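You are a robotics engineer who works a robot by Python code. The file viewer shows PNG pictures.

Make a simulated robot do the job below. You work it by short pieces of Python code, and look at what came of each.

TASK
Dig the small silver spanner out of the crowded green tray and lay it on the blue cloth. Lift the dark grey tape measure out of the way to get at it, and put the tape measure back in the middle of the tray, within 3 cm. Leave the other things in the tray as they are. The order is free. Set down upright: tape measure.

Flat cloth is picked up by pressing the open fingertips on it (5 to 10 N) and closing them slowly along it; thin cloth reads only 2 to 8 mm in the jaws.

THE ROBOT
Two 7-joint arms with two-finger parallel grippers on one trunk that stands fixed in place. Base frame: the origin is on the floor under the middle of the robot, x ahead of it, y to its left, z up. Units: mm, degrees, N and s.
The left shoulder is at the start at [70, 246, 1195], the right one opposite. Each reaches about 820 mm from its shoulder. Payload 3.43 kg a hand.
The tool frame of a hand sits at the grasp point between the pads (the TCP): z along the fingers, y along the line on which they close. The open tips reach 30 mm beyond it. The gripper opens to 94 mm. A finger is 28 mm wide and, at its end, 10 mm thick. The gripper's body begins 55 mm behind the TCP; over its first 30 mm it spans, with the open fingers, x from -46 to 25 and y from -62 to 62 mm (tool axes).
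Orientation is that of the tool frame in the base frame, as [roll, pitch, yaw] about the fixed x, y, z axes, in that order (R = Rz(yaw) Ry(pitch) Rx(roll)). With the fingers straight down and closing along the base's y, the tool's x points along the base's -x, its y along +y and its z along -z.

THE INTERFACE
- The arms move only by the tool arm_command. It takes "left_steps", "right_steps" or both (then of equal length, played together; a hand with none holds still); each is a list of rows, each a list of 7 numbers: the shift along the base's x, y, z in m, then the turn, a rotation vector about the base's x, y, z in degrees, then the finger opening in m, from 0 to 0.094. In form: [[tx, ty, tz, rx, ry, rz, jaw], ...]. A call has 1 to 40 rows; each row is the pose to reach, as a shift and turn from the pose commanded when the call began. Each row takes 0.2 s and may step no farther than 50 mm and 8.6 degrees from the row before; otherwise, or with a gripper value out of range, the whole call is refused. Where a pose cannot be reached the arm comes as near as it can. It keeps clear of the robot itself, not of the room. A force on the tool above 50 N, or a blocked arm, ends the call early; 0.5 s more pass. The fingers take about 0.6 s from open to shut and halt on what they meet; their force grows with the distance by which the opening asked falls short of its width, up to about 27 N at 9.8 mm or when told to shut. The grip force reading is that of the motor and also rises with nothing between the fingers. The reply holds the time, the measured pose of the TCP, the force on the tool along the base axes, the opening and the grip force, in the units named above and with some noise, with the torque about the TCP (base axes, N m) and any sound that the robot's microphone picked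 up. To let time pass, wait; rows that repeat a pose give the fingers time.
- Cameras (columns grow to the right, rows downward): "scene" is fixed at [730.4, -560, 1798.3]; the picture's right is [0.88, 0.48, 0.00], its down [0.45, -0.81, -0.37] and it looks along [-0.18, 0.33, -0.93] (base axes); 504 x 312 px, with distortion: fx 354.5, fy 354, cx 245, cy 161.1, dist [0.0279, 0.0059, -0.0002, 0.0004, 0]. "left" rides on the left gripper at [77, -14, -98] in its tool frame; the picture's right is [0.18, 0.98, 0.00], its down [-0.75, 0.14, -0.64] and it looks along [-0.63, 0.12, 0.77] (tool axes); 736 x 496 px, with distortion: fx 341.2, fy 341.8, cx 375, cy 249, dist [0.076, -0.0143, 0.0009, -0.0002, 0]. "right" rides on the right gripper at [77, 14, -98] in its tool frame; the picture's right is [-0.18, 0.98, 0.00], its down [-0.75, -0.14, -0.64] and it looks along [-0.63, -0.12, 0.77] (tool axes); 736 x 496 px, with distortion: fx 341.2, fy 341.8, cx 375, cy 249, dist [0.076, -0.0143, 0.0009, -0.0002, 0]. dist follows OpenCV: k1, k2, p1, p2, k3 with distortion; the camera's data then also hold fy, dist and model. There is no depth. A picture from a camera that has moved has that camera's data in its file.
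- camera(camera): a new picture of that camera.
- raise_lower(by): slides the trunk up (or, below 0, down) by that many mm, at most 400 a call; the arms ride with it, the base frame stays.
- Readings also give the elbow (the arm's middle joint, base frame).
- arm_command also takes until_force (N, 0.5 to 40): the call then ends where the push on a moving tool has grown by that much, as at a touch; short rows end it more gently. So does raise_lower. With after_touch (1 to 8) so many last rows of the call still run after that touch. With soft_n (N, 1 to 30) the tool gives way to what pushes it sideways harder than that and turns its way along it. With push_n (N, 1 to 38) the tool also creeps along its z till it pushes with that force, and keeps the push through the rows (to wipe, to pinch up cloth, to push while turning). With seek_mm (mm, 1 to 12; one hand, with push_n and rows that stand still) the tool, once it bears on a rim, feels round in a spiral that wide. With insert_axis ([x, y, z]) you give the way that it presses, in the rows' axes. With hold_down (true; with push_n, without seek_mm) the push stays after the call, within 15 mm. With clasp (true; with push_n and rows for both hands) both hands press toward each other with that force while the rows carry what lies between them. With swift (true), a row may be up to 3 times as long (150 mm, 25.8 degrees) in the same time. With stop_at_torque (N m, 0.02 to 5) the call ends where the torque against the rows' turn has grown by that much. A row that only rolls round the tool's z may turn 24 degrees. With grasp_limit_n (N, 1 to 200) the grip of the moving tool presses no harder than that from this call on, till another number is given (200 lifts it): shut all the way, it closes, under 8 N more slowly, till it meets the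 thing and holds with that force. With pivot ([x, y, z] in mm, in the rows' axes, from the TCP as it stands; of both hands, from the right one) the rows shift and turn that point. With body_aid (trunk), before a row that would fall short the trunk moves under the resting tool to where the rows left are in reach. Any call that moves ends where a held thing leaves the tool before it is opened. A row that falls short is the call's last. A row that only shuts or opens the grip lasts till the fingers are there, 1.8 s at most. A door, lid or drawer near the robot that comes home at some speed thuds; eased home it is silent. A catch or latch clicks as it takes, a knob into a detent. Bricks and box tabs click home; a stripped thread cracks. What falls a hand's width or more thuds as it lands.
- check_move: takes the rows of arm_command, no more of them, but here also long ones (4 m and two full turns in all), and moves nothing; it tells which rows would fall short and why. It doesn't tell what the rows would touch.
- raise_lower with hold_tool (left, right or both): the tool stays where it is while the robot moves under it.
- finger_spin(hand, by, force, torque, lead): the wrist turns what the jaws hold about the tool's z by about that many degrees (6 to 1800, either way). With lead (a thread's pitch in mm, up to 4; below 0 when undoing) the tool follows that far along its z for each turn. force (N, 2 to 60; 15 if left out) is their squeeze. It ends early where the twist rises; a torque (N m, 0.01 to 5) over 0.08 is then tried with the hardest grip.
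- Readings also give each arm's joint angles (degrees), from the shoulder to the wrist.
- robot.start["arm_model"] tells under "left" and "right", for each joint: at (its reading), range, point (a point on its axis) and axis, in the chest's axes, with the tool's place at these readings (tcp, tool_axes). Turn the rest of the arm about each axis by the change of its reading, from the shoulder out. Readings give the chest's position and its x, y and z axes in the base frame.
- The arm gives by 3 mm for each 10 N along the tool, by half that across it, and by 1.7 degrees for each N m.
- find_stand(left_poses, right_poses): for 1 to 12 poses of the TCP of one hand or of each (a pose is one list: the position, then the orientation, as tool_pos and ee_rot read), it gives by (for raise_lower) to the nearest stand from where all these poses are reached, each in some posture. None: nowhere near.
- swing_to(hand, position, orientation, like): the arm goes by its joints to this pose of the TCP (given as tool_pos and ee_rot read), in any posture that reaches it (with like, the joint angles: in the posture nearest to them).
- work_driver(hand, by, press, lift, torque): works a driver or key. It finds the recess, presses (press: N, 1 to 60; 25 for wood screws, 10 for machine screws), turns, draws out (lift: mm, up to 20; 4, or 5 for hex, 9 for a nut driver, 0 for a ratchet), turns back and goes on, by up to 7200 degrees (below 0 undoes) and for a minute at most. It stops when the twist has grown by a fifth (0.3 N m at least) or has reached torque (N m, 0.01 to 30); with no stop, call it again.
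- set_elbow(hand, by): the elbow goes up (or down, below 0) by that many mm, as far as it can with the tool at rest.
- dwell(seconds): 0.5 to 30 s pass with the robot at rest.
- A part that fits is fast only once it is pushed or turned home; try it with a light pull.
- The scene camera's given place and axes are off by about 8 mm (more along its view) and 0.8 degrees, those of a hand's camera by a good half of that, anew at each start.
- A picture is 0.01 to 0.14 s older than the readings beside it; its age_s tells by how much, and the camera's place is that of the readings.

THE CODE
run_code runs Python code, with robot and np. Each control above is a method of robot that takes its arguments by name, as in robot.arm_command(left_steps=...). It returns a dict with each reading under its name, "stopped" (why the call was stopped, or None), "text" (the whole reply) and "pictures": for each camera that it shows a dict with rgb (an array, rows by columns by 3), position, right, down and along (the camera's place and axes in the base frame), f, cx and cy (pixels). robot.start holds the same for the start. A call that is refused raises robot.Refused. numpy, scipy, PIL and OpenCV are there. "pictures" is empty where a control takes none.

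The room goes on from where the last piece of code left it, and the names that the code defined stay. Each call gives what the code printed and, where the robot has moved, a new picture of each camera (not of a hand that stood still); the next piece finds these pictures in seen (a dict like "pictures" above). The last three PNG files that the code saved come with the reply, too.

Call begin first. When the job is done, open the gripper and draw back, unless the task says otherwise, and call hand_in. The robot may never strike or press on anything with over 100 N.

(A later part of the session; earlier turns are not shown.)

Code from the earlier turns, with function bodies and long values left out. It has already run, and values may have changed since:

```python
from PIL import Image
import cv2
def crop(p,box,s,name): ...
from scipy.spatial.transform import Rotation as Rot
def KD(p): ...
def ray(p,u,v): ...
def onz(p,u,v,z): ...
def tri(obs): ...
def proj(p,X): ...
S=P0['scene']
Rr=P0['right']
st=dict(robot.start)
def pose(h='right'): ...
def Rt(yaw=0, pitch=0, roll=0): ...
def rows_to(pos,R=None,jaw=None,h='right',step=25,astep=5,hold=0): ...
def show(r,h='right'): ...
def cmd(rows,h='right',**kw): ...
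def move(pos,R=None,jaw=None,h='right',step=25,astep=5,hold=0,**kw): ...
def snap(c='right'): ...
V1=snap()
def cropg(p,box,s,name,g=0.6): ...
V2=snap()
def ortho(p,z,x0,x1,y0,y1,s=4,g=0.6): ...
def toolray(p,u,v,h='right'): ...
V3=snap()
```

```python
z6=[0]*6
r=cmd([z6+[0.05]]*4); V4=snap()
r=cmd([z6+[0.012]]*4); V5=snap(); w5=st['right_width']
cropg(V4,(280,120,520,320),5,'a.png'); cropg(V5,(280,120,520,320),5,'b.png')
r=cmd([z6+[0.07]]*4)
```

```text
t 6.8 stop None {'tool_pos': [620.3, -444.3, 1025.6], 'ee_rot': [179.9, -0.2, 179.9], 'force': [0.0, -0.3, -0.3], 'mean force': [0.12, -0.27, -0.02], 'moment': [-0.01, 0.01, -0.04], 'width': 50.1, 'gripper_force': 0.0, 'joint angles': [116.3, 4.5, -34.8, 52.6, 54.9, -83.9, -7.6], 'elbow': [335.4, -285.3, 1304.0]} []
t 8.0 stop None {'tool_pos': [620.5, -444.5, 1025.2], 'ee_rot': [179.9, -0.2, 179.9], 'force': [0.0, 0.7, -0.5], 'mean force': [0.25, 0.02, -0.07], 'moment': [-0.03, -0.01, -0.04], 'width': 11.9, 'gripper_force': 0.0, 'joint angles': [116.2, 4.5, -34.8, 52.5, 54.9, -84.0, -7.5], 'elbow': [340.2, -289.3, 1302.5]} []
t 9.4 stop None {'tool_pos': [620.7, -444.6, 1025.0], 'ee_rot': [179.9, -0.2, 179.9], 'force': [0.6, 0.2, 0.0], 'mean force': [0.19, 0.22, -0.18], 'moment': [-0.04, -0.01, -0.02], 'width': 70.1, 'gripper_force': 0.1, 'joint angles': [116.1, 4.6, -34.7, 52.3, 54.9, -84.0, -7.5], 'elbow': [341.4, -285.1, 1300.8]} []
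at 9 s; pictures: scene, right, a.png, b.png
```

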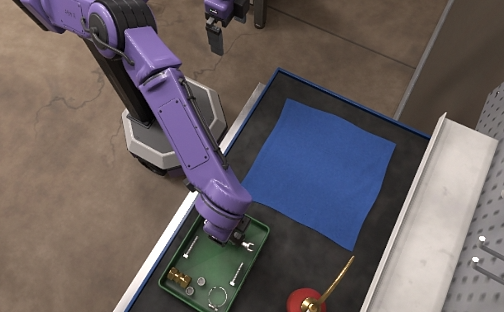

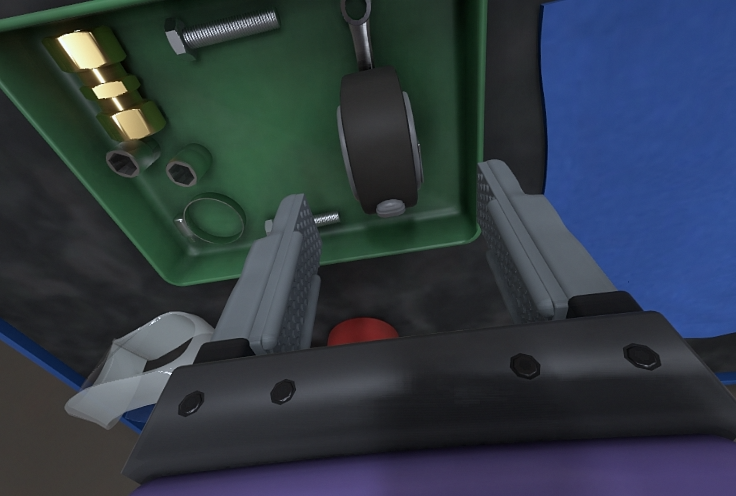

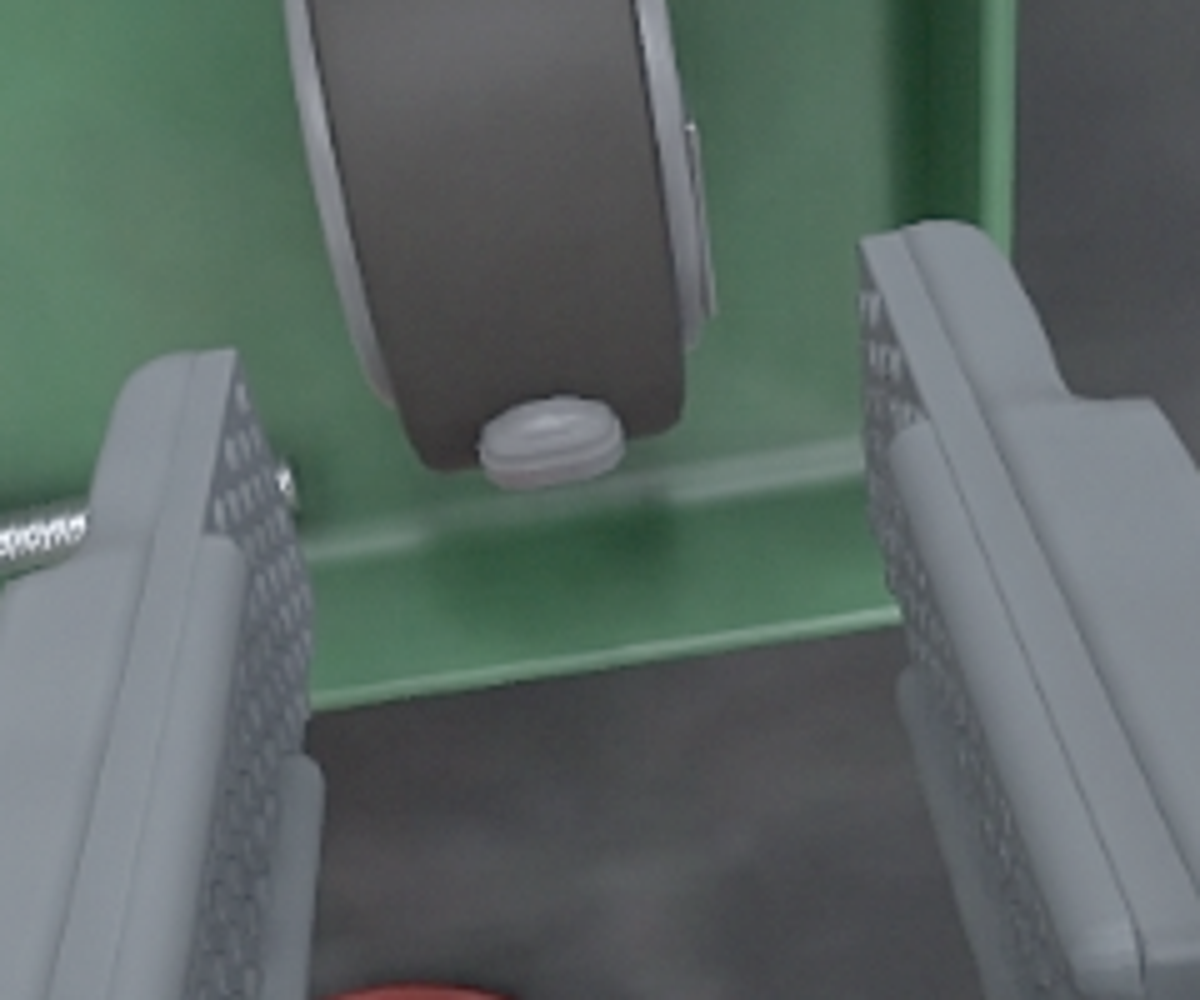

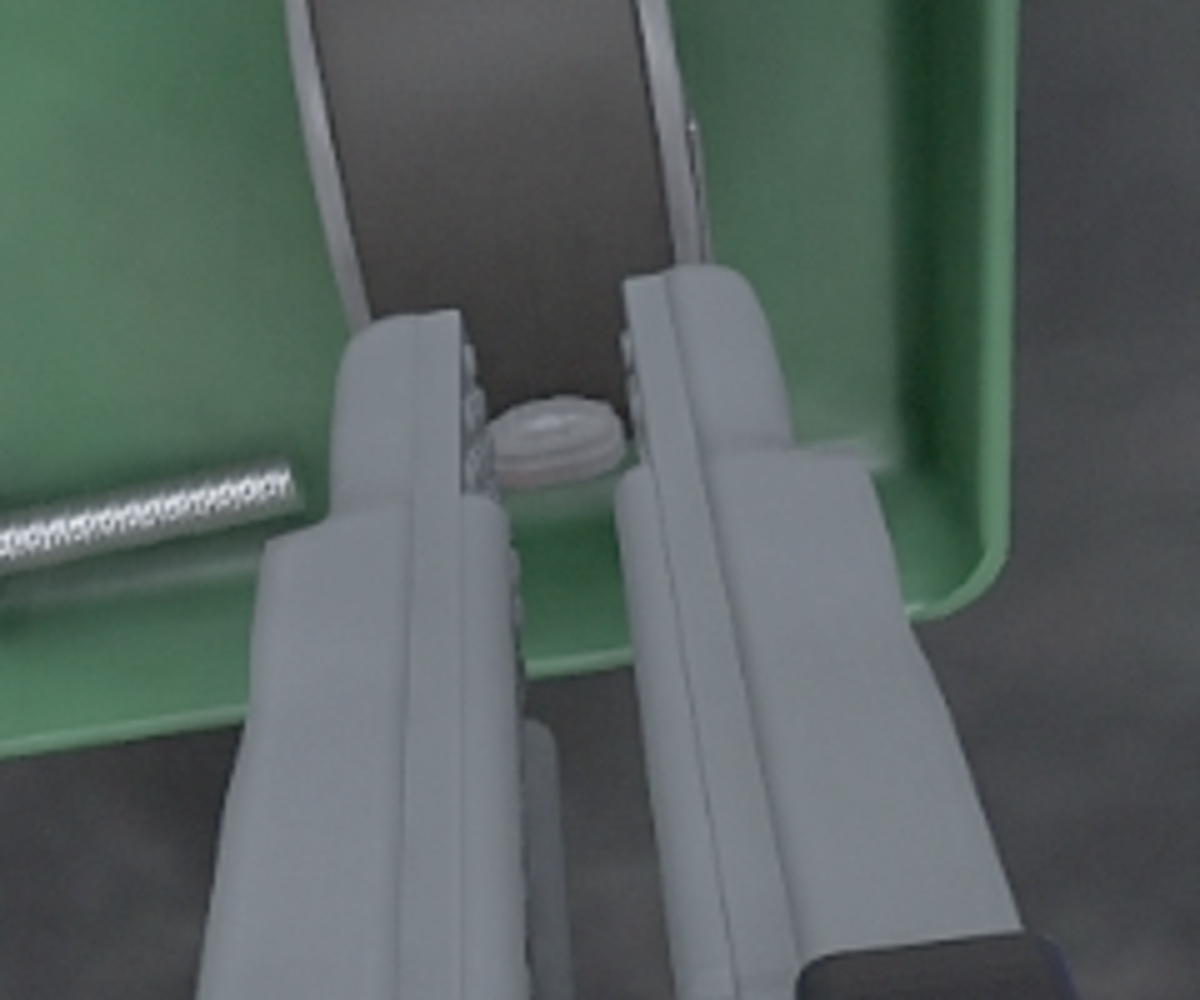

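```python
from scipy.optimize import least_squares
# nominal camera in tool frame
p0,R0=pose(); Vn=snap()
Rc_t=(R0.inv().as_matrix()@np.array([Vn['right'],Vn['down'],Vn['along']]).T); print(Rc_t.round(3), R0.inv().apply(Vn['position']-p0))
camT=dict(Vn); camT.update(position=np.array([77,14,-98.]),right=Rc_t[:,0],down=Rc_t[:,1],along=Rc_t[:,2])
def corr(p,c):
    M=np.array([p['right'],p['down'],p['along']],float).T
    M2=M@Rot.from_rotvec(c[3:],degrees=True).as_matrix()
    q=dict(p); q.update(position=np.array(p['position'])+M@c[:3],right=M2[:,0],down=M2[:,1],along=M2[:,2]); return q
fo=[(94,-1,1,276.5,198),(94,1,1,509.5,157.3),(50.1,-1,1,327,189.8),(50.1,1,1,452,167.8),(11.9,-1,1,371.8,182.2),(11.9,1,1,404.8,175.8),(94,-1,-1,298,247.5),(94,1,-1,506,213.8)]
tracks=[[(V1,429.5,170.5),(V2,366.5,101.5),(V3,356.5,9.5)],
 [(V1,453.3,291.3),(V2,391,251.5),(Rr,447.6,306.4),(V3,390.8,208.5)],
 [(V1,402.5,305),(V2,348,261.5),(Rr,416.8,297.2),(V3,339.5,217.5)],
 [(V1,302,267.7),(V2,220.5,223.5),(Rr,361.2,287),(V3,183,174)],
 [(V2,176,213.5),(Rr,340.6,284),(V3,123.5,163.5)]]
X0=[tri(t)[0] for t in tracks]
def res(x):
    c=x[:6];hx,gap=x[6:8];out=[c[:3]/3.5,c[3:]/0.45,[(hx-13.5)/1.5,(gap-0.9)/1]]
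    ct=corr(camT,c)
    for w,sy,sx,u,v in fo:
        out.append((proj(ct,np.array([sx*hx,sy*(w/2+gap),30.]))[0]-[u-.5,v-.5])/(0.6 if sx>0 else 2))
    for i,t in enumerate(tracks):
        for p,u,v in t: out.append((proj(corr(p,c),x[8+3*i:11+3*i])[0]-[u-.5,v-.5])/1.0)
    return np.concatenate(out)
sol=least_squares(res,np.concatenate([np.zeros(6),[13.5,0.9],*X0]))
C=sol.x[:6];print(sol.x[:8].round(2),sol.cost);print(sol.x[8:].reshape(-1,3).round(1));print(sol.fun.round(1))
Image.fromarray(np.hstack([ortho(corr(V3,C),945,540,720,-500,-370),ortho(corr(V1,C),945,540,720,-500,-370)])).save('a.png')
```

```text
[[-0.185 -0.754 -0.63 ]
 [ 0.983 -0.14  -0.121]
 [ 0.003 -0.642  0.767]] [ 75.66227965  15.13632069 -96.11020359]
[-7.13 -3.15 -0.77  0.11  0.11  0.25 13.49  0.97] 12.362705073241749
[[ 558.8 -449.3  897. ]
 [ 642.3 -446.8  962.1]
 [ 681.3 -491.   902.1]
 [ 619.  -573.1  922.7]
 [ 606.5 -603.5  921.8]]
[-2.  -0.9 -0.2  0.2  0.2  0.6 -0.   0.1  0.6 -0.2  0.1  0.2 -0.3 -0.4
  0.2  0.  -0.6 -0.4 -0.2  0.7  0.  -0.7 -0.2  0.3 -0.8  0.7  1.1  1.8
 -0.3 -1.5  0.  -0.1  0.4  0.1  0.2 -0.1 -0.4  0.  -0.1 -0.3  0.5  0.3
 -0.1  0.1 -0.3 -0.  -0.9 -0.8  1.8  0.   0.1  0.1 -0.9  0.6  0.9  0.7
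 -0.1 -0.2 -0.7 -0.4]
at 9 s; pictures: a.png
```

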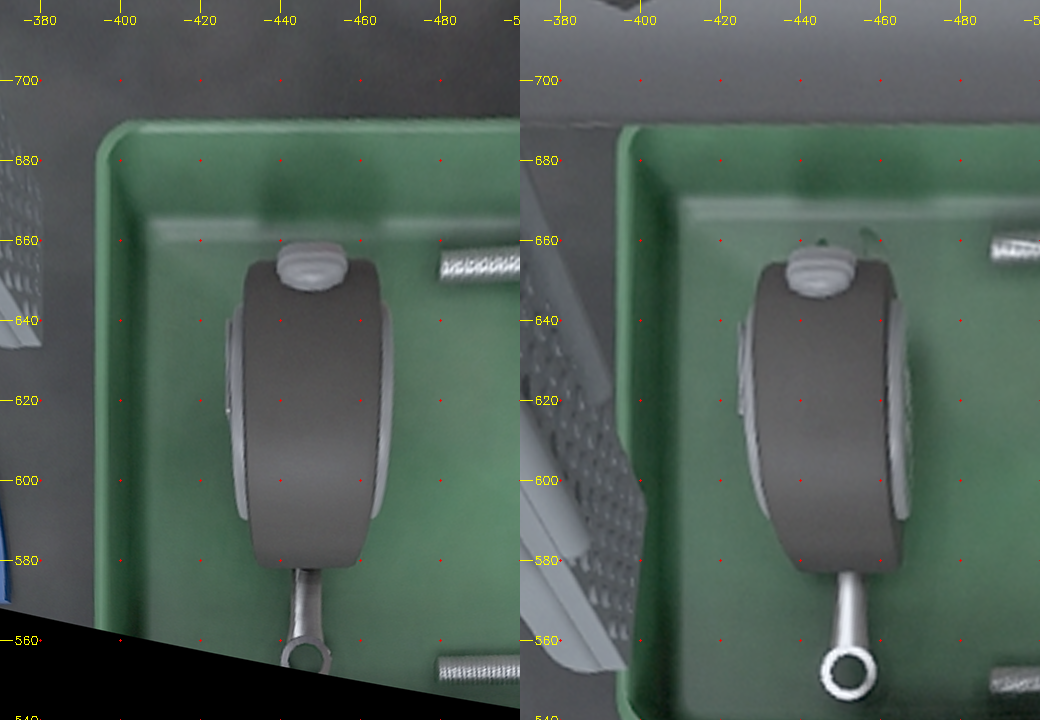

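```python
def cs(): return corr(snap(),C)
r=move([617,-447.5,1015],Rt(),jaw=0.058,hold=3)
r=move([617,-447.5,985],Rt(),step=5,until_force=4)
V6=cs(); cropg(V6,(260,80,540,330),4,'a.png')
```

```text
t 10.3 stop None {'tool_pos': [617.0, -448.1, 1015.4], 'ee_rot': [179.7, 0.3, 179.9], 'force': [-0.3, -0.9, -0.3], 'mean force': [-0.16, -0.51, 0.01], 'moment': [0.01, 0.02, -0.03], 'width': 58.1, 'gripper_force': 0.0, 'joint angles': [116.2, 4.6, -34.6, 54.4, 54.7, -81.6, -9.6], 'elbow': [336.1, -289.2, 1301.3]} []
t 12.4 stop None {'tool_pos': [615.5, -446.4, 983.9], 'ee_rot': [-179.7, 0.0, -179.7], 'force': [-1.1, -0.9, 0.0], 'moment': [-0.01, -0.01, -0.01], 'width': 58.1, 'gripper_force': 0.0, 'joint angles': [113.3, 4.6, -33.9, 54.7, 54.0, -77.7, -11.4], 'elbow': [341.9, -285.2, 1289.2]} []
at 12 s; pictures: scene, right, a.png
```

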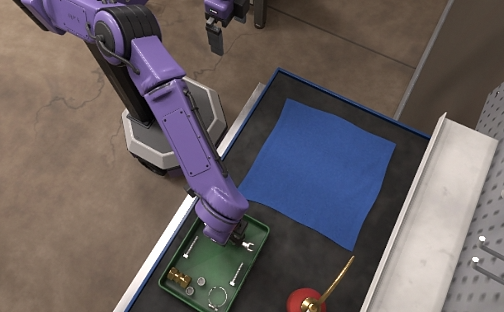

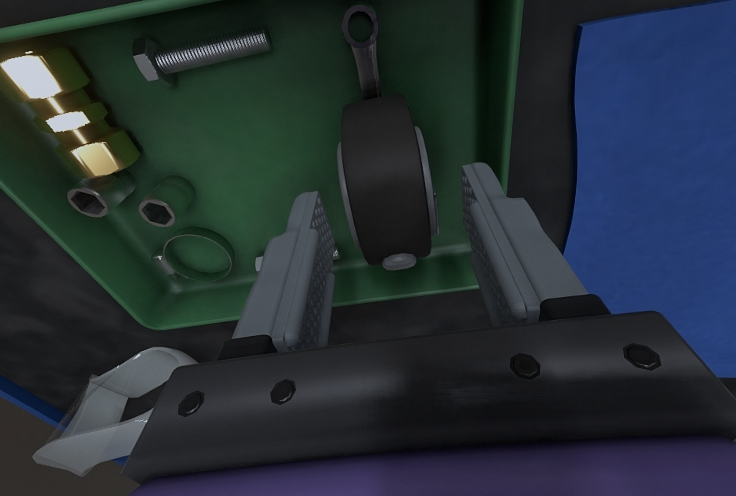

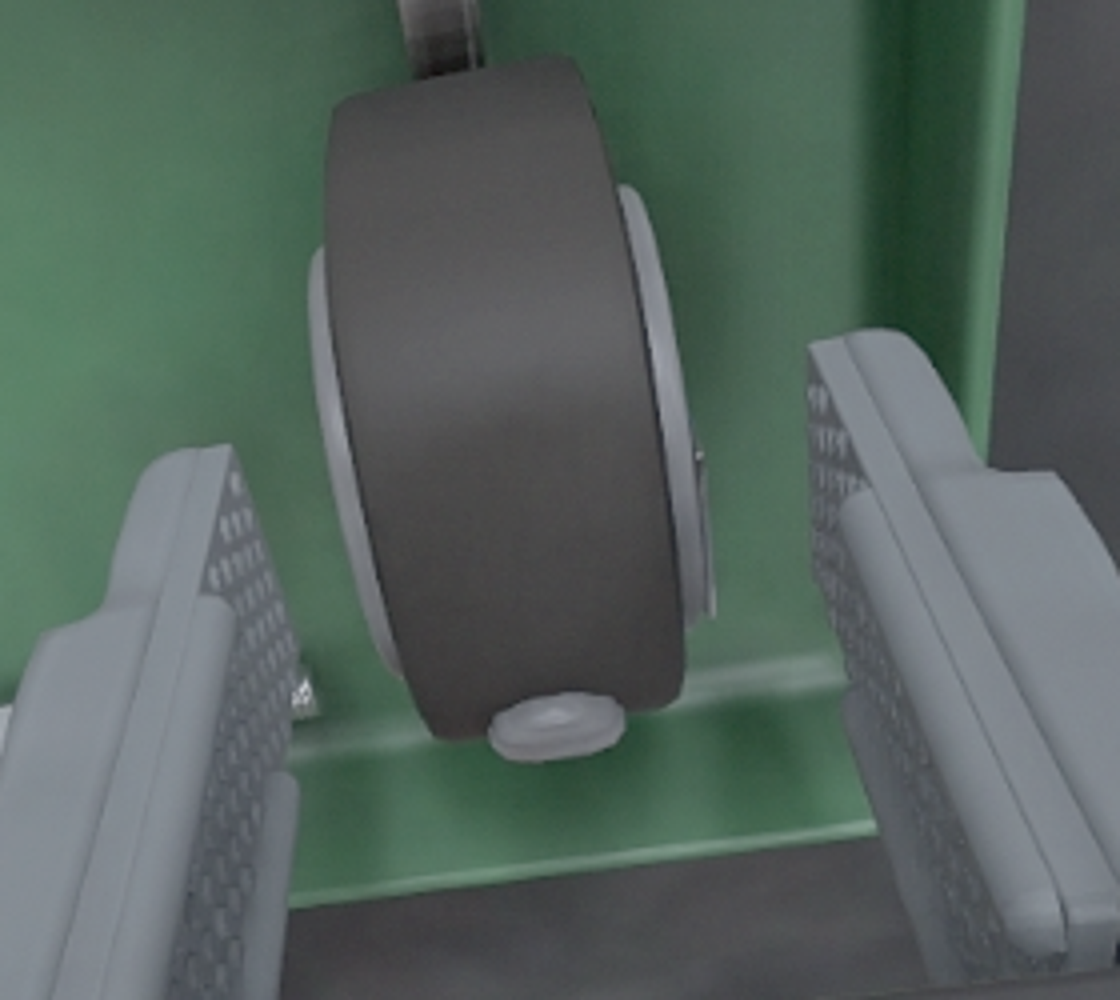

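```python
r=move([617,-447.3,948],Rt(),step=5,until_force=4,hold=2)
V7=cs(); cropg(V7,(260,100,540,350),4,'a.png')
Image.fromarray(np.hstack([ortho(V7,950,540,720,-500,-390),ortho(V6,950,540,720,-500,-390)])).save('b.png')
```

```text
t 14.8 stop None {'tool_pos': [618.2, -446.8, 949.3], 'ee_rot': [-179.8, 0.0, 179.9], 'force': [-0.1, -0.3, 0.0], 'mean force': [0.52, -0.3, -0.17], 'moment': [0.03, 0.01, 0.05], 'width': 58.1, 'gripper_force': 0.0, 'joint angles': [109.1, 5.7, -32.8, 52.5, 53.5, -74.7, -11.9], 'elbow': [347.3, -290.4, 1266.3]} []
at 15 s; pictures: scene, right, a.png, b.png
```

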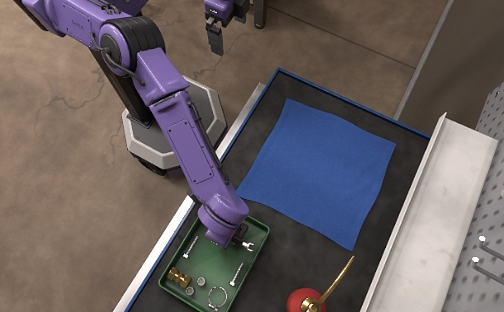

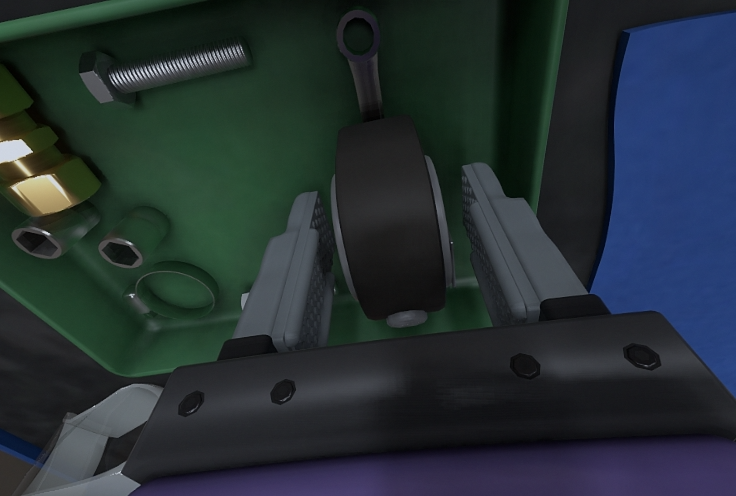

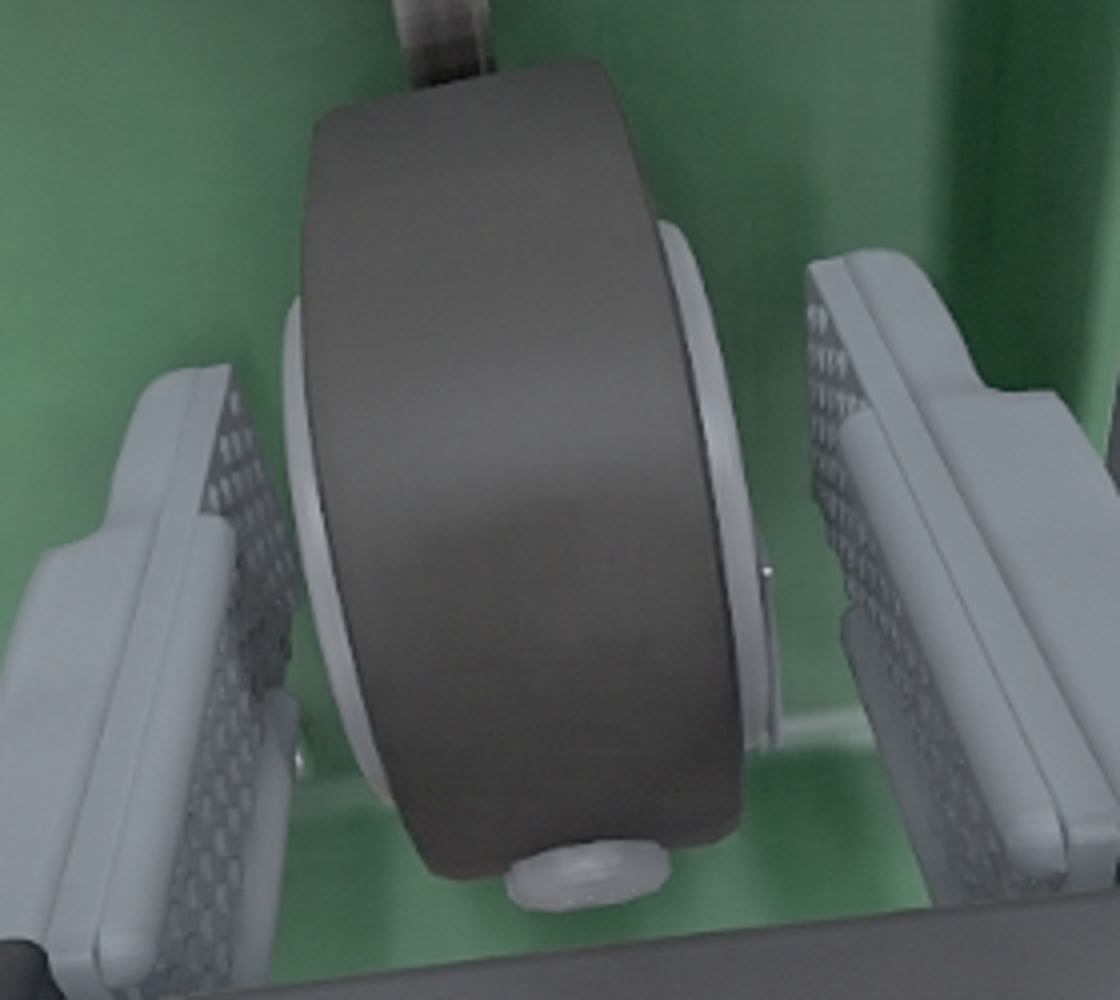

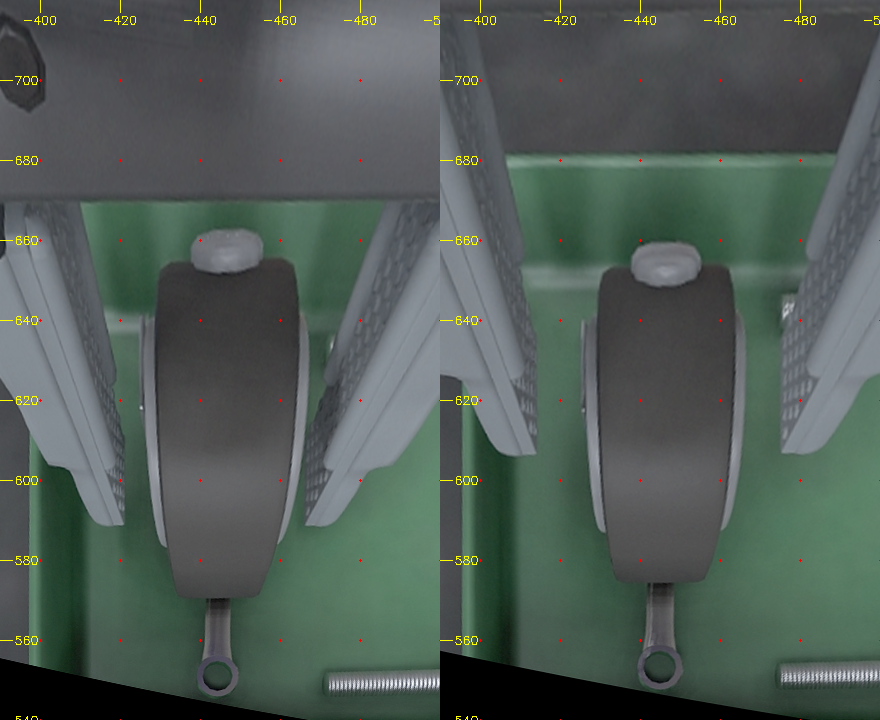

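```python
r=cmd([z6+[w/1000] for w in (54,50,46,43,40,37,33,28,20,20,20)])
pg,Rg=pose(); 
print(r['text'])
if st['right_width']>30:
    r=move(pg+[0,0,25],step=4,hold=3)
V8=cs()
```

```text
t 17.6 stop None {'tool_pos': [618.1, -446.3, 949.1], 'ee_rot': [-179.9, -0.1, 179.9], 'force': [0.0, 1.0, 0.9], 'mean force': [-0.02, -0.05, 0.17], 'moment': [0.03, -0.04, 0.02], 'width': 36.7, 'gripper_force': 26.8, 'joint angles': [109.0, 5.7, -32.7, 52.5, 53.5, -74.8, -11.8], 'elbow': [347.3, -290.4, 1266.3]} []
t: 17.6
left_tool_pos: [416.5, -82.5, 1149.1]
left_ee_rot: [180.0, 0.0, -180.0]
left_force: [1.1, -0.6, -0.1]
left_mean force: [0.08, -0.04, -0.14]
left_moment: [-0.03, 0.03, -0.01]
left_width: 94.0
left_gripper_force: 0.1
left_joint angles: [145.8, -5.3, 55.3, 86.3, -2.2, -83.8, 84.8]
left_elbow: [248.0, 195.6, 1423.3]
right_tool_pos: [618.1, -446.3, 949.1]
right_ee_rot: [-179.9, -0.1, 179.9]
right_force: [0.0, 1.0, 0.9]
right_mean force: [-0.02, -0.05, 0.17]
right_moment: [0.03, -0.04, 0.02]
right_width: 36.7
right_gripper_force: 26.8
right_joint angles: [109.0, 5.7, -32.7, 52.5, 53.5, -74.8, -11.8]
right_elbow: [347.3, -290.4, 1266.3]
right joints allow a turn about the tool's z of: [180.0, -170.0]
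trunk travel left (down, up): [-775.0, 65.0]
chest position: [-0.3, 0.4, 1196.9]
chest axes: [[1.0, 0.0, 0.0], [0.0, 1.0, 0.0001], [0.0, -0.0001, 1.0]]
t 20.1 stop None {'tool_pos': [618.3, -446.7, 974.5], 'ee_rot': [-179.9, -0.1, 179.9], 'force': [-0.4, 0.5, -2.5], 'mean force': [0.06, -0.08, -2.59], 'moment': [0.05, 0.01, 0.01], 'width': 36.7, 'gripper_force': 27.0, 'joint angles': [112.0, 4.8, -34.1, 53.6, 54.6, -77.7, -11.0], 'elbow': [346.8, -288.2, 1278.7]} []
at 20 s; pictures: scene, right
```

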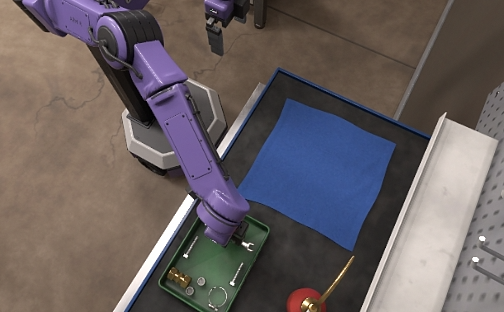

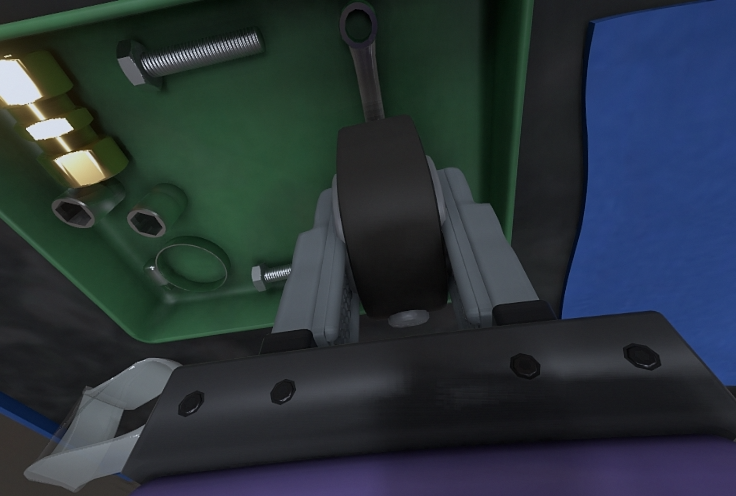

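```python
r=move([618,-447,1035],step=10,hold=2)
r=move([618,-508,1035],step=10,hold=3)
V9=cs()
c1,c2,cR=corr(V1,C),corr(V2,C),corr(Rr,C)
A_=tri([(c1,507,134),(c2,455,51),(cR,480,232)]);B_=tri([(c1,518,322),(c2,469,283),(cR,480.5,310.5)]);C_=tri([(c1,213,187),(c2,85,121),(cR,314.5,256)])
print(A_,B_,C_,(B_[0]+C_[0])/2)
Image.fromarray(ortho(c2,930,520,720,-650,-370)).save('a.png')
Image.fromarray(ortho(V9,897,520,720,-650,-370)).save('b.png')
```

```text
t 21.9 stop None {'tool_pos': [617.4, -447.5, 1033.2], 'ee_rot': [-179.9, -0.1, 179.9], 'force': [0.6, -0.1, -3.0], 'mean force': [0.12, -0.16, -2.57], 'moment': [0.03, -0.02, 0.02], 'width': 36.7, 'gripper_force': 26.8, 'joint angles': [118.3, 4.8, -34.1, 53.6, 53.4, -84.3, -7.3], 'elbow': [331.1, -289.8, 1306.9]} []
t 24.0 stop None {'tool_pos': [619.5, -507.4, 1034.9], 'ee_rot': [-179.9, -0.1, 179.9], 'force': [-0.1, 1.0, -1.7], 'mean force': [0.43, -0.17, -2.58], 'moment': [-0.02, -0.02, 0.0], 'width': 36.7, 'gripper_force': 26.5, 'joint angles': [112.5, 14.9, -33.3, 38.8, 53.0, -91.7, -5.7], 'elbow': [331.7, -338.0, 1275.2]} []
(array([ 538.4, -393.2,  931.1]), [0.1, 0.1, 0.1]) (array([ 694.6, -393.2,  936.1]), [1.0, 1.5, 0.5]) (array([ 537.3, -621.7,  931.1]), [0.9, 1.3, 0.5]) [ 615.95 -507.45  933.6 ]
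at 24 s; pictures: scene, right, a.png, b.png
```

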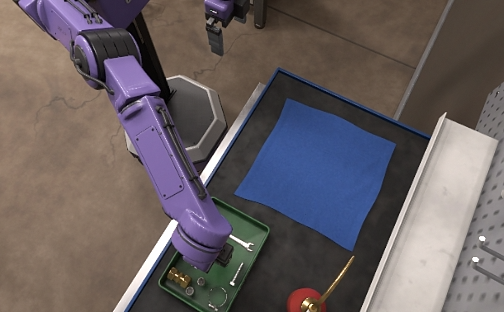

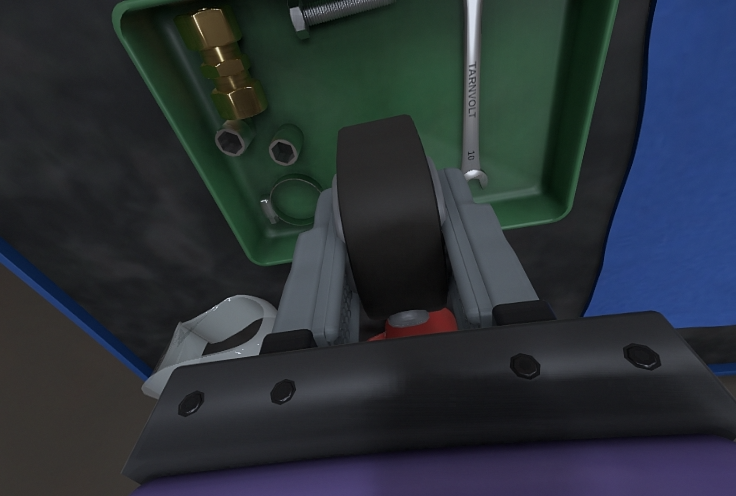

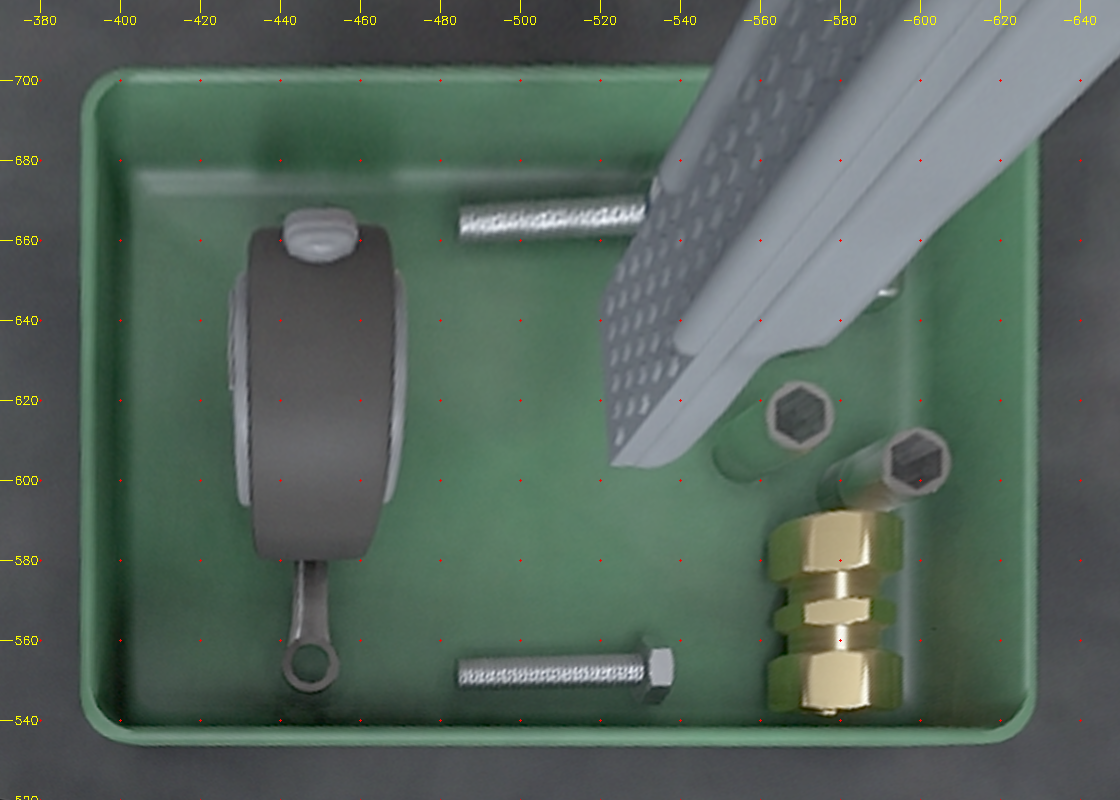

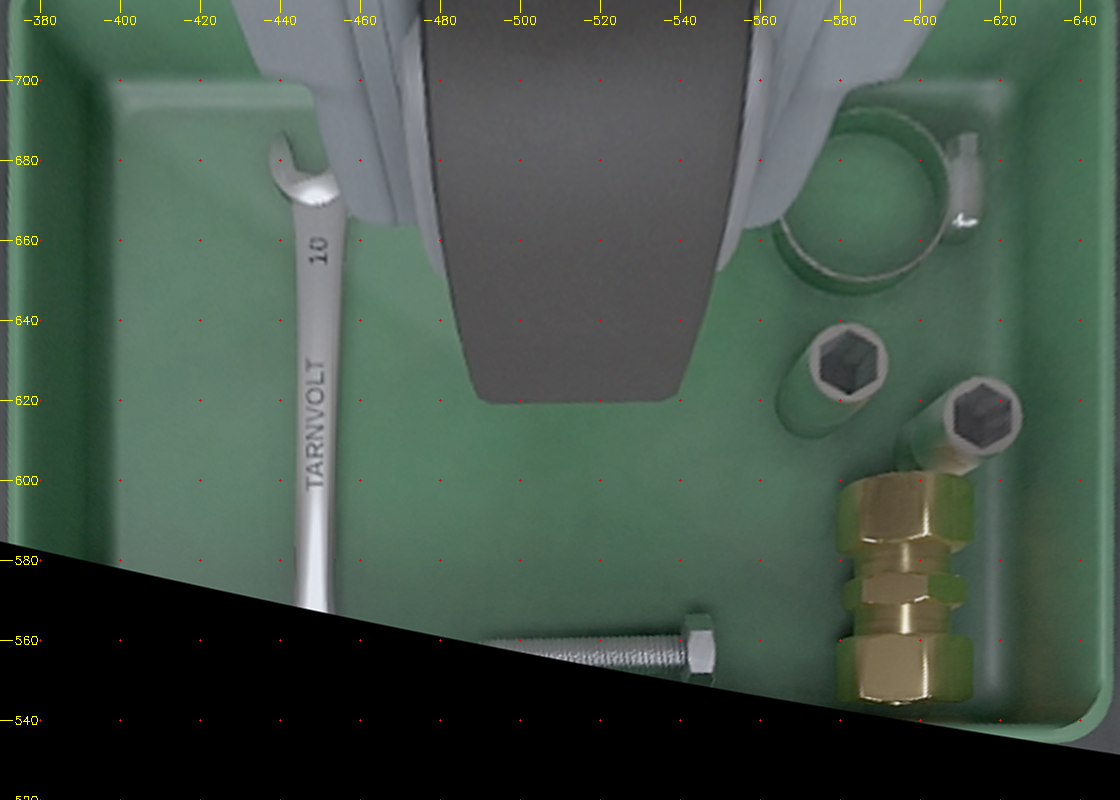

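```python
r=move([618,-510,960],Rt(),step=8,until_force=4,hold=2)
if not r['stopped']:
    r=move([618,-510,938],step=1,until_force=3)
r=robot.dwell(seconds=0.8); st.update(r); show(r)
```

```text
t 28.3 stop None {'tool_pos': [617.2, -508.7, 962.1], 'ee_rot': [-179.9, -0.1, 179.9], 'force': [-0.2, -0.1, -2.3], 'mean force': [0.34, 0.05, -2.72], 'moment': [-0.02, -0.02, 0.0], 'width': 36.7, 'gripper_force': 26.5, 'joint angles': [104.9, 15.0, -33.5, 39.0, 54.3, -83.4, -10.4], 'elbow': [342.8, -338.0, 1241.8]} []
t 33.1 stop stopped in row 21 (right hand): the force on the tool changed by as much as was asked; the commanded pose now lies on the row's line, as far along as the tool got {'tool_pos': [616.6, -510.5, 945.6], 'ee_rot': [180.0, 0.1, 179.7], 'force': [0.4, 0.3, -1.6], 'moment': [0.03, -0.03, -0.02], 'width': 36.6, 'gripper_force': 25.8, 'joint angles': [103.0, 15.6, -32.7, 38.0, 54.1, -81.8, -11.1], 'elbow': [340.4, -338.7, 1230.6]} []
t 33.9 stop None {'tool_pos': [616.1, -510.0, 945.6], 'ee_rot': [180.0, 0.1, 179.7], 'force': [0.6, 0.7, -2.2], 'mean force': [-0.38, 0.0, -2.14], 'moment': [0.0, -0.01, 0.0], 'width': 36.6, 'gripper_force': 26.0, 'joint angles': [103.1, 15.5, -32.7, 38.3, 54.1, -81.7, -11.2], 'elbow': [344.4, -337.7, 1233.7]} []
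at 34 s; pictures: scene, right
```

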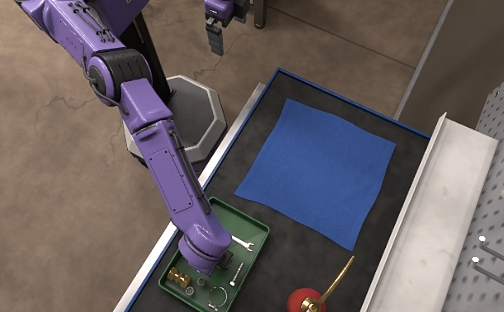

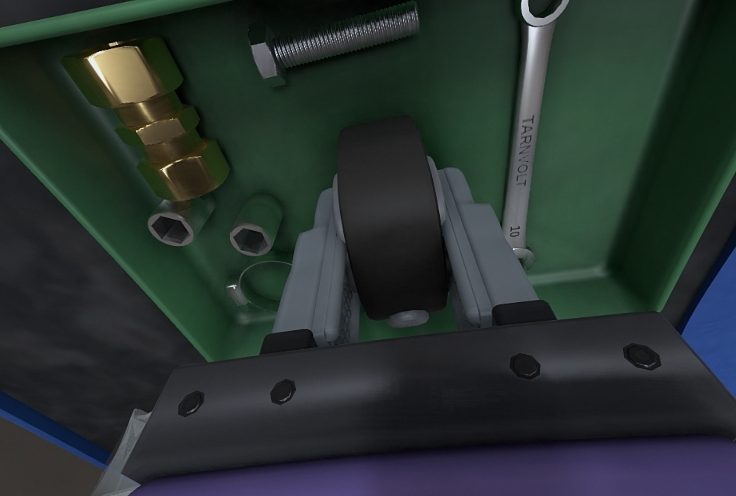

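```python
for i in range(3):
    r=cmd([[0,0,-0.0006,0,0,0,0.02]]*4)
    if r['right_mean force'][2]>-0.6: break
```

```text
t 34.7 stop None {'tool_pos': [616.1, -510.1, 945.6], 'ee_rot': [180.0, 0.1, 179.7], 'force': [1.0, 0.3, -1.0], 'mean force': [-0.07, 0.17, -1.73], 'moment': [0.01, -0.02, 0.01], 'width': 36.6, 'gripper_force': 26.5, 'joint angles': [103.1, 15.5, -32.7, 38.3, 54.1, -81.7, -11.2], 'elbow': [344.4, -337.7, 1233.7]} []
t 35.6 stop None {'tool_pos': [616.8, -510.9, 946.6], 'ee_rot': [179.9, 0.2, 179.7], 'force': [1.1, 0.5, 0.7], 'mean force': [0.71, 0.45, -0.04], 'moment': [0.06, -0.01, -0.03], 'width': 36.6, 'gripper_force': 26.8, 'joint angles': [103.1, 15.6, -32.7, 38.3, 54.1, -81.7, -11.3], 'elbow': [343.7, -339.2, 1230.3]} []
at 36 s; pictures: scene
```

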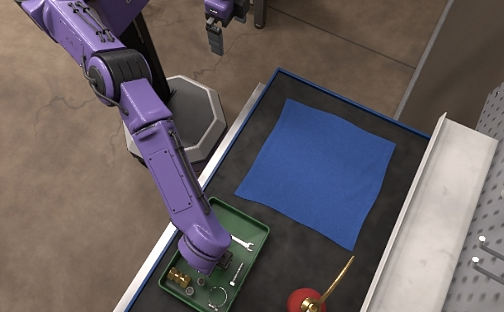

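```python
r=cmd([z6+[w/1000] for w in (28,32,36,40,44,48,52,52,52)])
V10=cs()
```

```text
t 37.6 stop None {'tool_pos': [616.8, -510.2, 944.2], 'ee_rot': [179.8, 0.2, 179.9], 'force': [-0.3, -1.1, -0.2], 'mean force': [0.2, 0.03, 0.14], 'moment': [0.01, 0.0, 0.01], 'width': 52.2, 'gripper_force': 0.0, 'joint angles': [102.8, 15.8, -32.5, 37.9, 54.0, -81.8, -11.4], 'elbow': [344.6, -338.9, 1230.0]} []
at 38 s; pictures: scene, right
```

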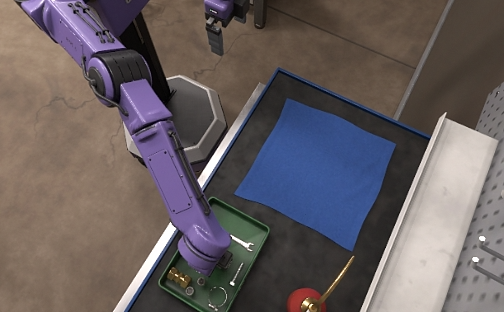

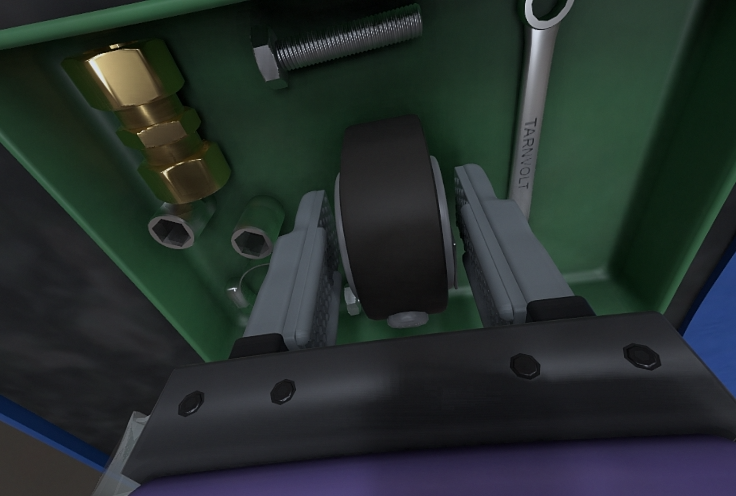

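```python
r=move([617,-510,1025],step=8,hold=2)
V11=cs()
r=move([617,-447,1025],Rt(),jaw=0.028,step=15,hold=3)
r=move([617,-447,985],Rt(),step=8,hold=3,until_force=4)
V12=cs()
Image.fromarray(ortho(V12,900,520,720,-570,-370,s=5)).save('a.png')
```

```text
t 40.8 stop None {'tool_pos': [616.9, -511.7, 1025.5], 'ee_rot': [179.8, 0.2, 179.9], 'force': [0.1, -0.9, -0.9], 'mean force': [-0.01, -0.05, 0.1], 'moment': [0.02, 0.01, 0.04], 'width': 52.2, 'gripper_force': 0.2, 'joint angles': [111.6, 15.5, -32.6, 38.7, 52.4, -90.4, -6.7], 'elbow': [334.3, -337.2, 1269.9]} []
t 42.4 stop None {'tool_pos': [618.1, -445.7, 1025.8], 'ee_rot': [-179.9, -0.2, 179.8], 'force': [0.0, -0.4, 0.1], 'mean force': [-0.09, 0.01, -0.02], 'moment': [0.02, 0.05, 0.02], 'width': 28.2, 'gripper_force': 0.0, 'joint angles': [117.7, 4.6, -33.9, 54.1, 53.2, -83.2, -7.8], 'elbow': [337.8, -287.4, 1303.9]} []
t 44.8 stop None {'tool_pos': [616.6, -446.8, 985.8], 'ee_rot': [179.9, -0.4, -179.6], 'force': [-0.7, 0.2, 0.5], 'mean force': [-0.12, -0.13, 0.32], 'moment': [-0.02, 0.0, 0.04], 'width': 28.2, 'gripper_force': 0.0, 'joint angles': [113.9, 5.3, -32.8, 54.1, 52.4, -78.4, -10.6], 'elbow': [341.1, -288.1, 1289.8]} []
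at 45 s; pictures: scene, right, a.png
```

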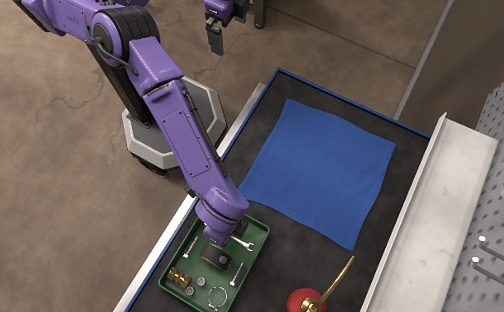

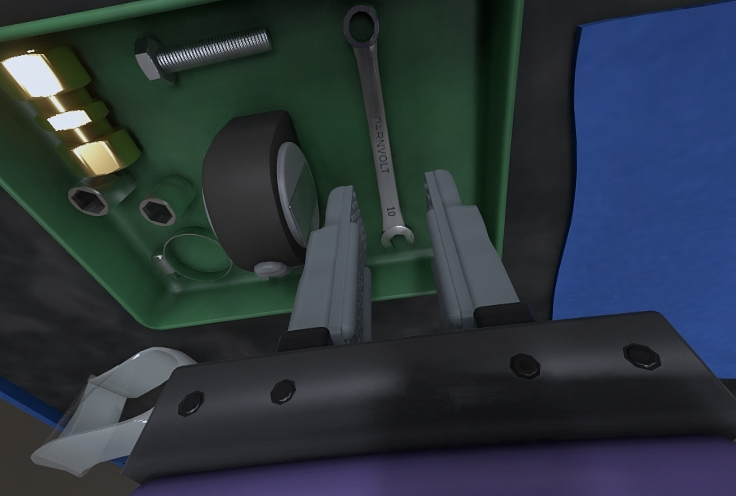

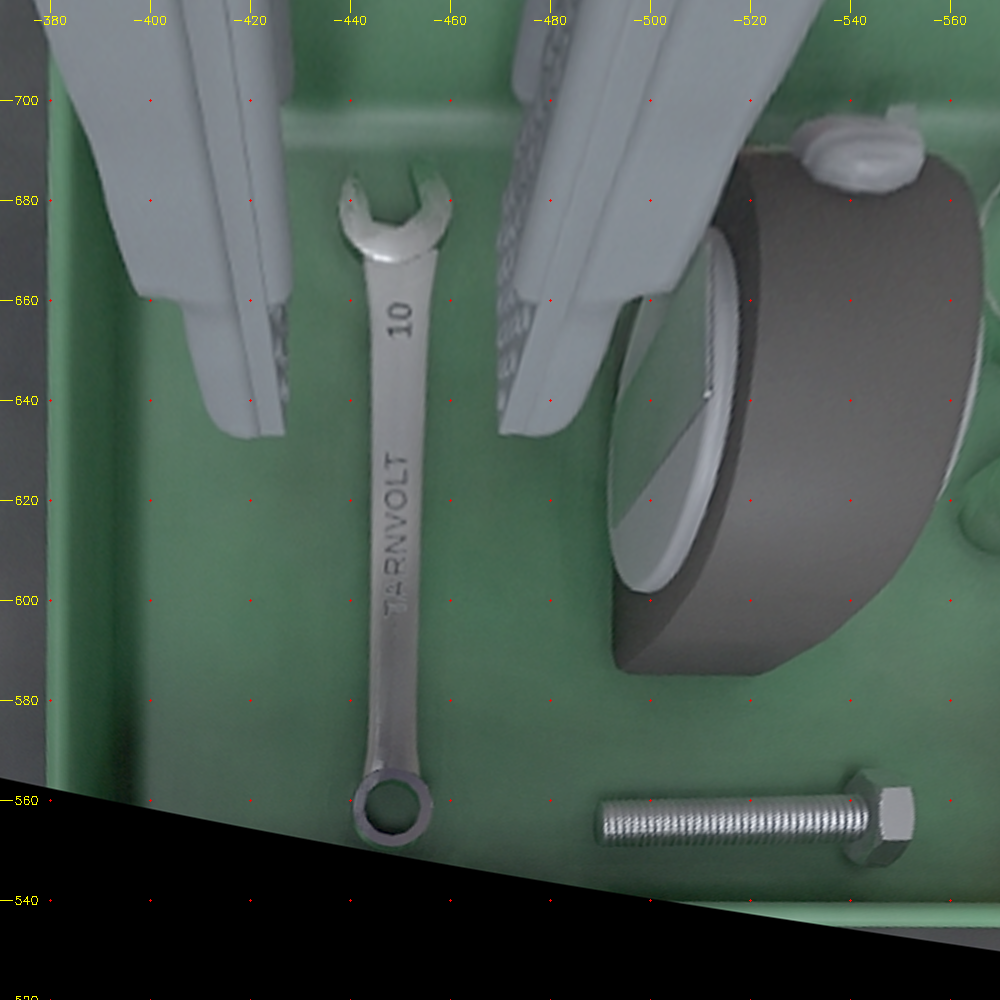

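```python
r=move([619,-448.5,945],Rt(),jaw=0.025,step=5,hold=2,until_force=4)
V13=cs()
Image.fromarray(ortho(V13,901,520,720,-570,-370,s=5)).save('a.png')
print(tri([(V13,*proj(V13,np.array([558,-448.5,900.]))[0]),(V12,361,26)]))
```

```text
t 47.5 stop None {'tool_pos': [618.9, -448.8, 942.4], 'ee_rot': [-179.9, 0.3, -180.0], 'force': [-0.2, 0.7, -0.3], 'mean force': [0.0, -0.48, -0.07], 'moment': [-0.02, 0.01, 0.0], 'width': 25.2, 'gripper_force': 0.1, 'joint angles': [108.9, 6.5, -31.5, 52.2, 51.9, -73.8, -12.1], 'elbow': [350.3, -295.4, 1264.8]} []
(array([ 559.1, -448.9,  892.5]), [0.1, 0.1])
at 47 s; pictures: scene, right, a.png
```

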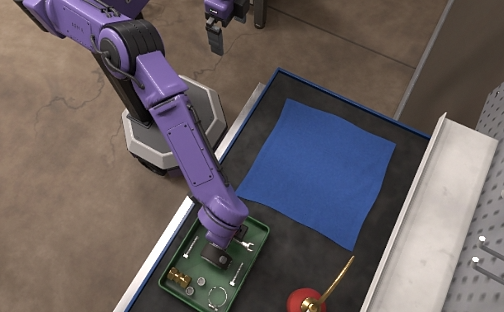

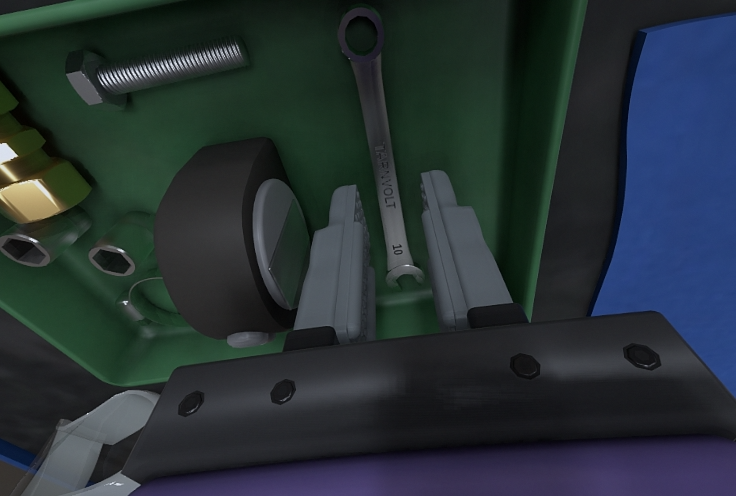

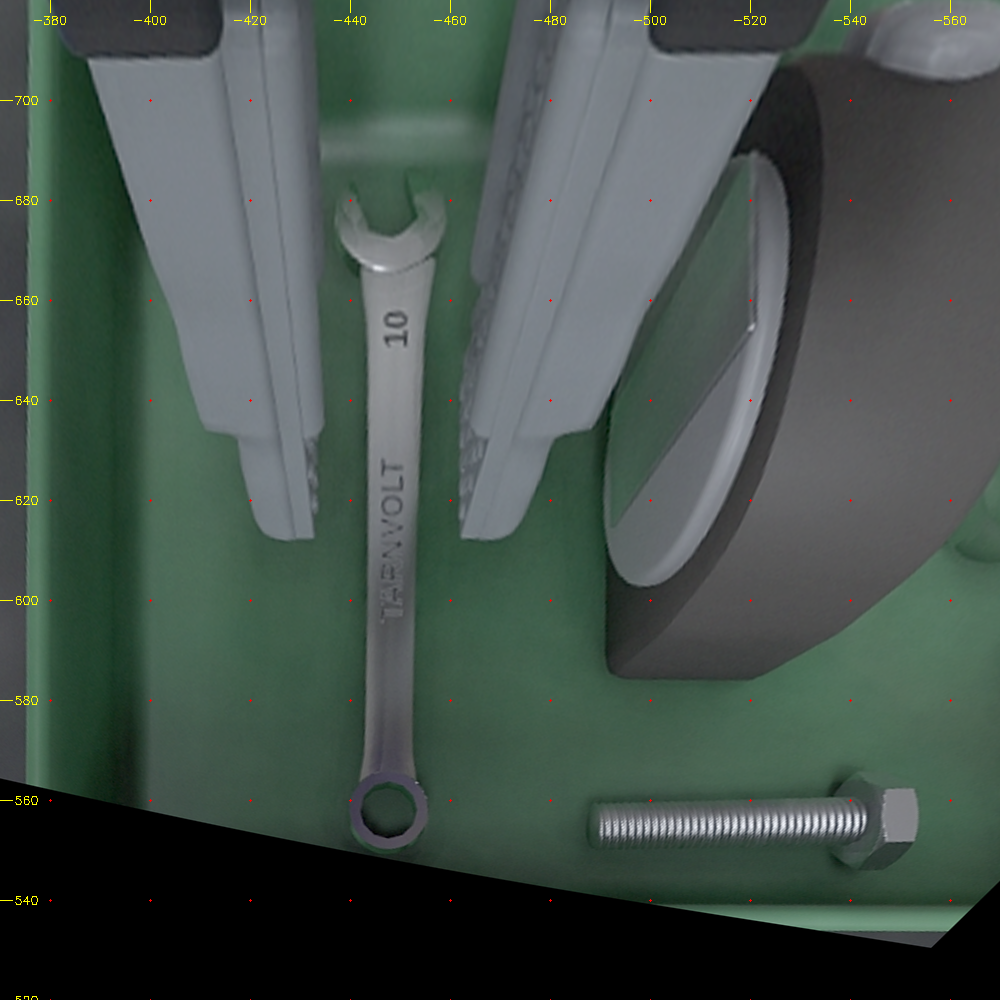

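```python
r=cmd([[0,0,-0.001*i,0,0,0,0.025] for i in range(1,23)],until_force=3)
r=robot.dwell(seconds=0.6); st.update(r); show(r)
V14=cs(); cropg(V14,(280,100,520,320),4,'a.png')
```

```text
t 52.6 stop stopped in row 22 (right hand): the force on the tool changed by as much as was asked; the commanded pose now lies on the row's line, as far along as the tool got {'tool_pos': [617.2, -448.1, 923.8], 'ee_rot': [-179.9, 0.2, -180.0], 'force': [0.3, -0.6, 0.2], 'moment': [0.0, 0.02, 0.0], 'width': 25.2, 'gripper_force': 0.1, 'joint angles': [106.7, 7.1, -30.8, 51.2, 51.6, -72.1, -12.6], 'elbow': [353.9, -298.0, 1249.9]} []
t 53.2 stop None {'tool_pos': [617.1, -448.1, 923.8], 'ee_rot': [-179.9, 0.3, -180.0], 'force': [-0.3, -0.2, 0.9], 'mean force': [0.05, 0.18, 0.6], 'moment': [0.03, 0.05, -0.01], 'width': 25.2, 'gripper_force': 0.2, 'joint angles': [106.8, 7.0, -30.8, 51.3, 51.6, -72.1, -12.7], 'elbow': [353.9, -298.0, 1249.9]} []
at 53 s; pictures: scene, right, a.png
```

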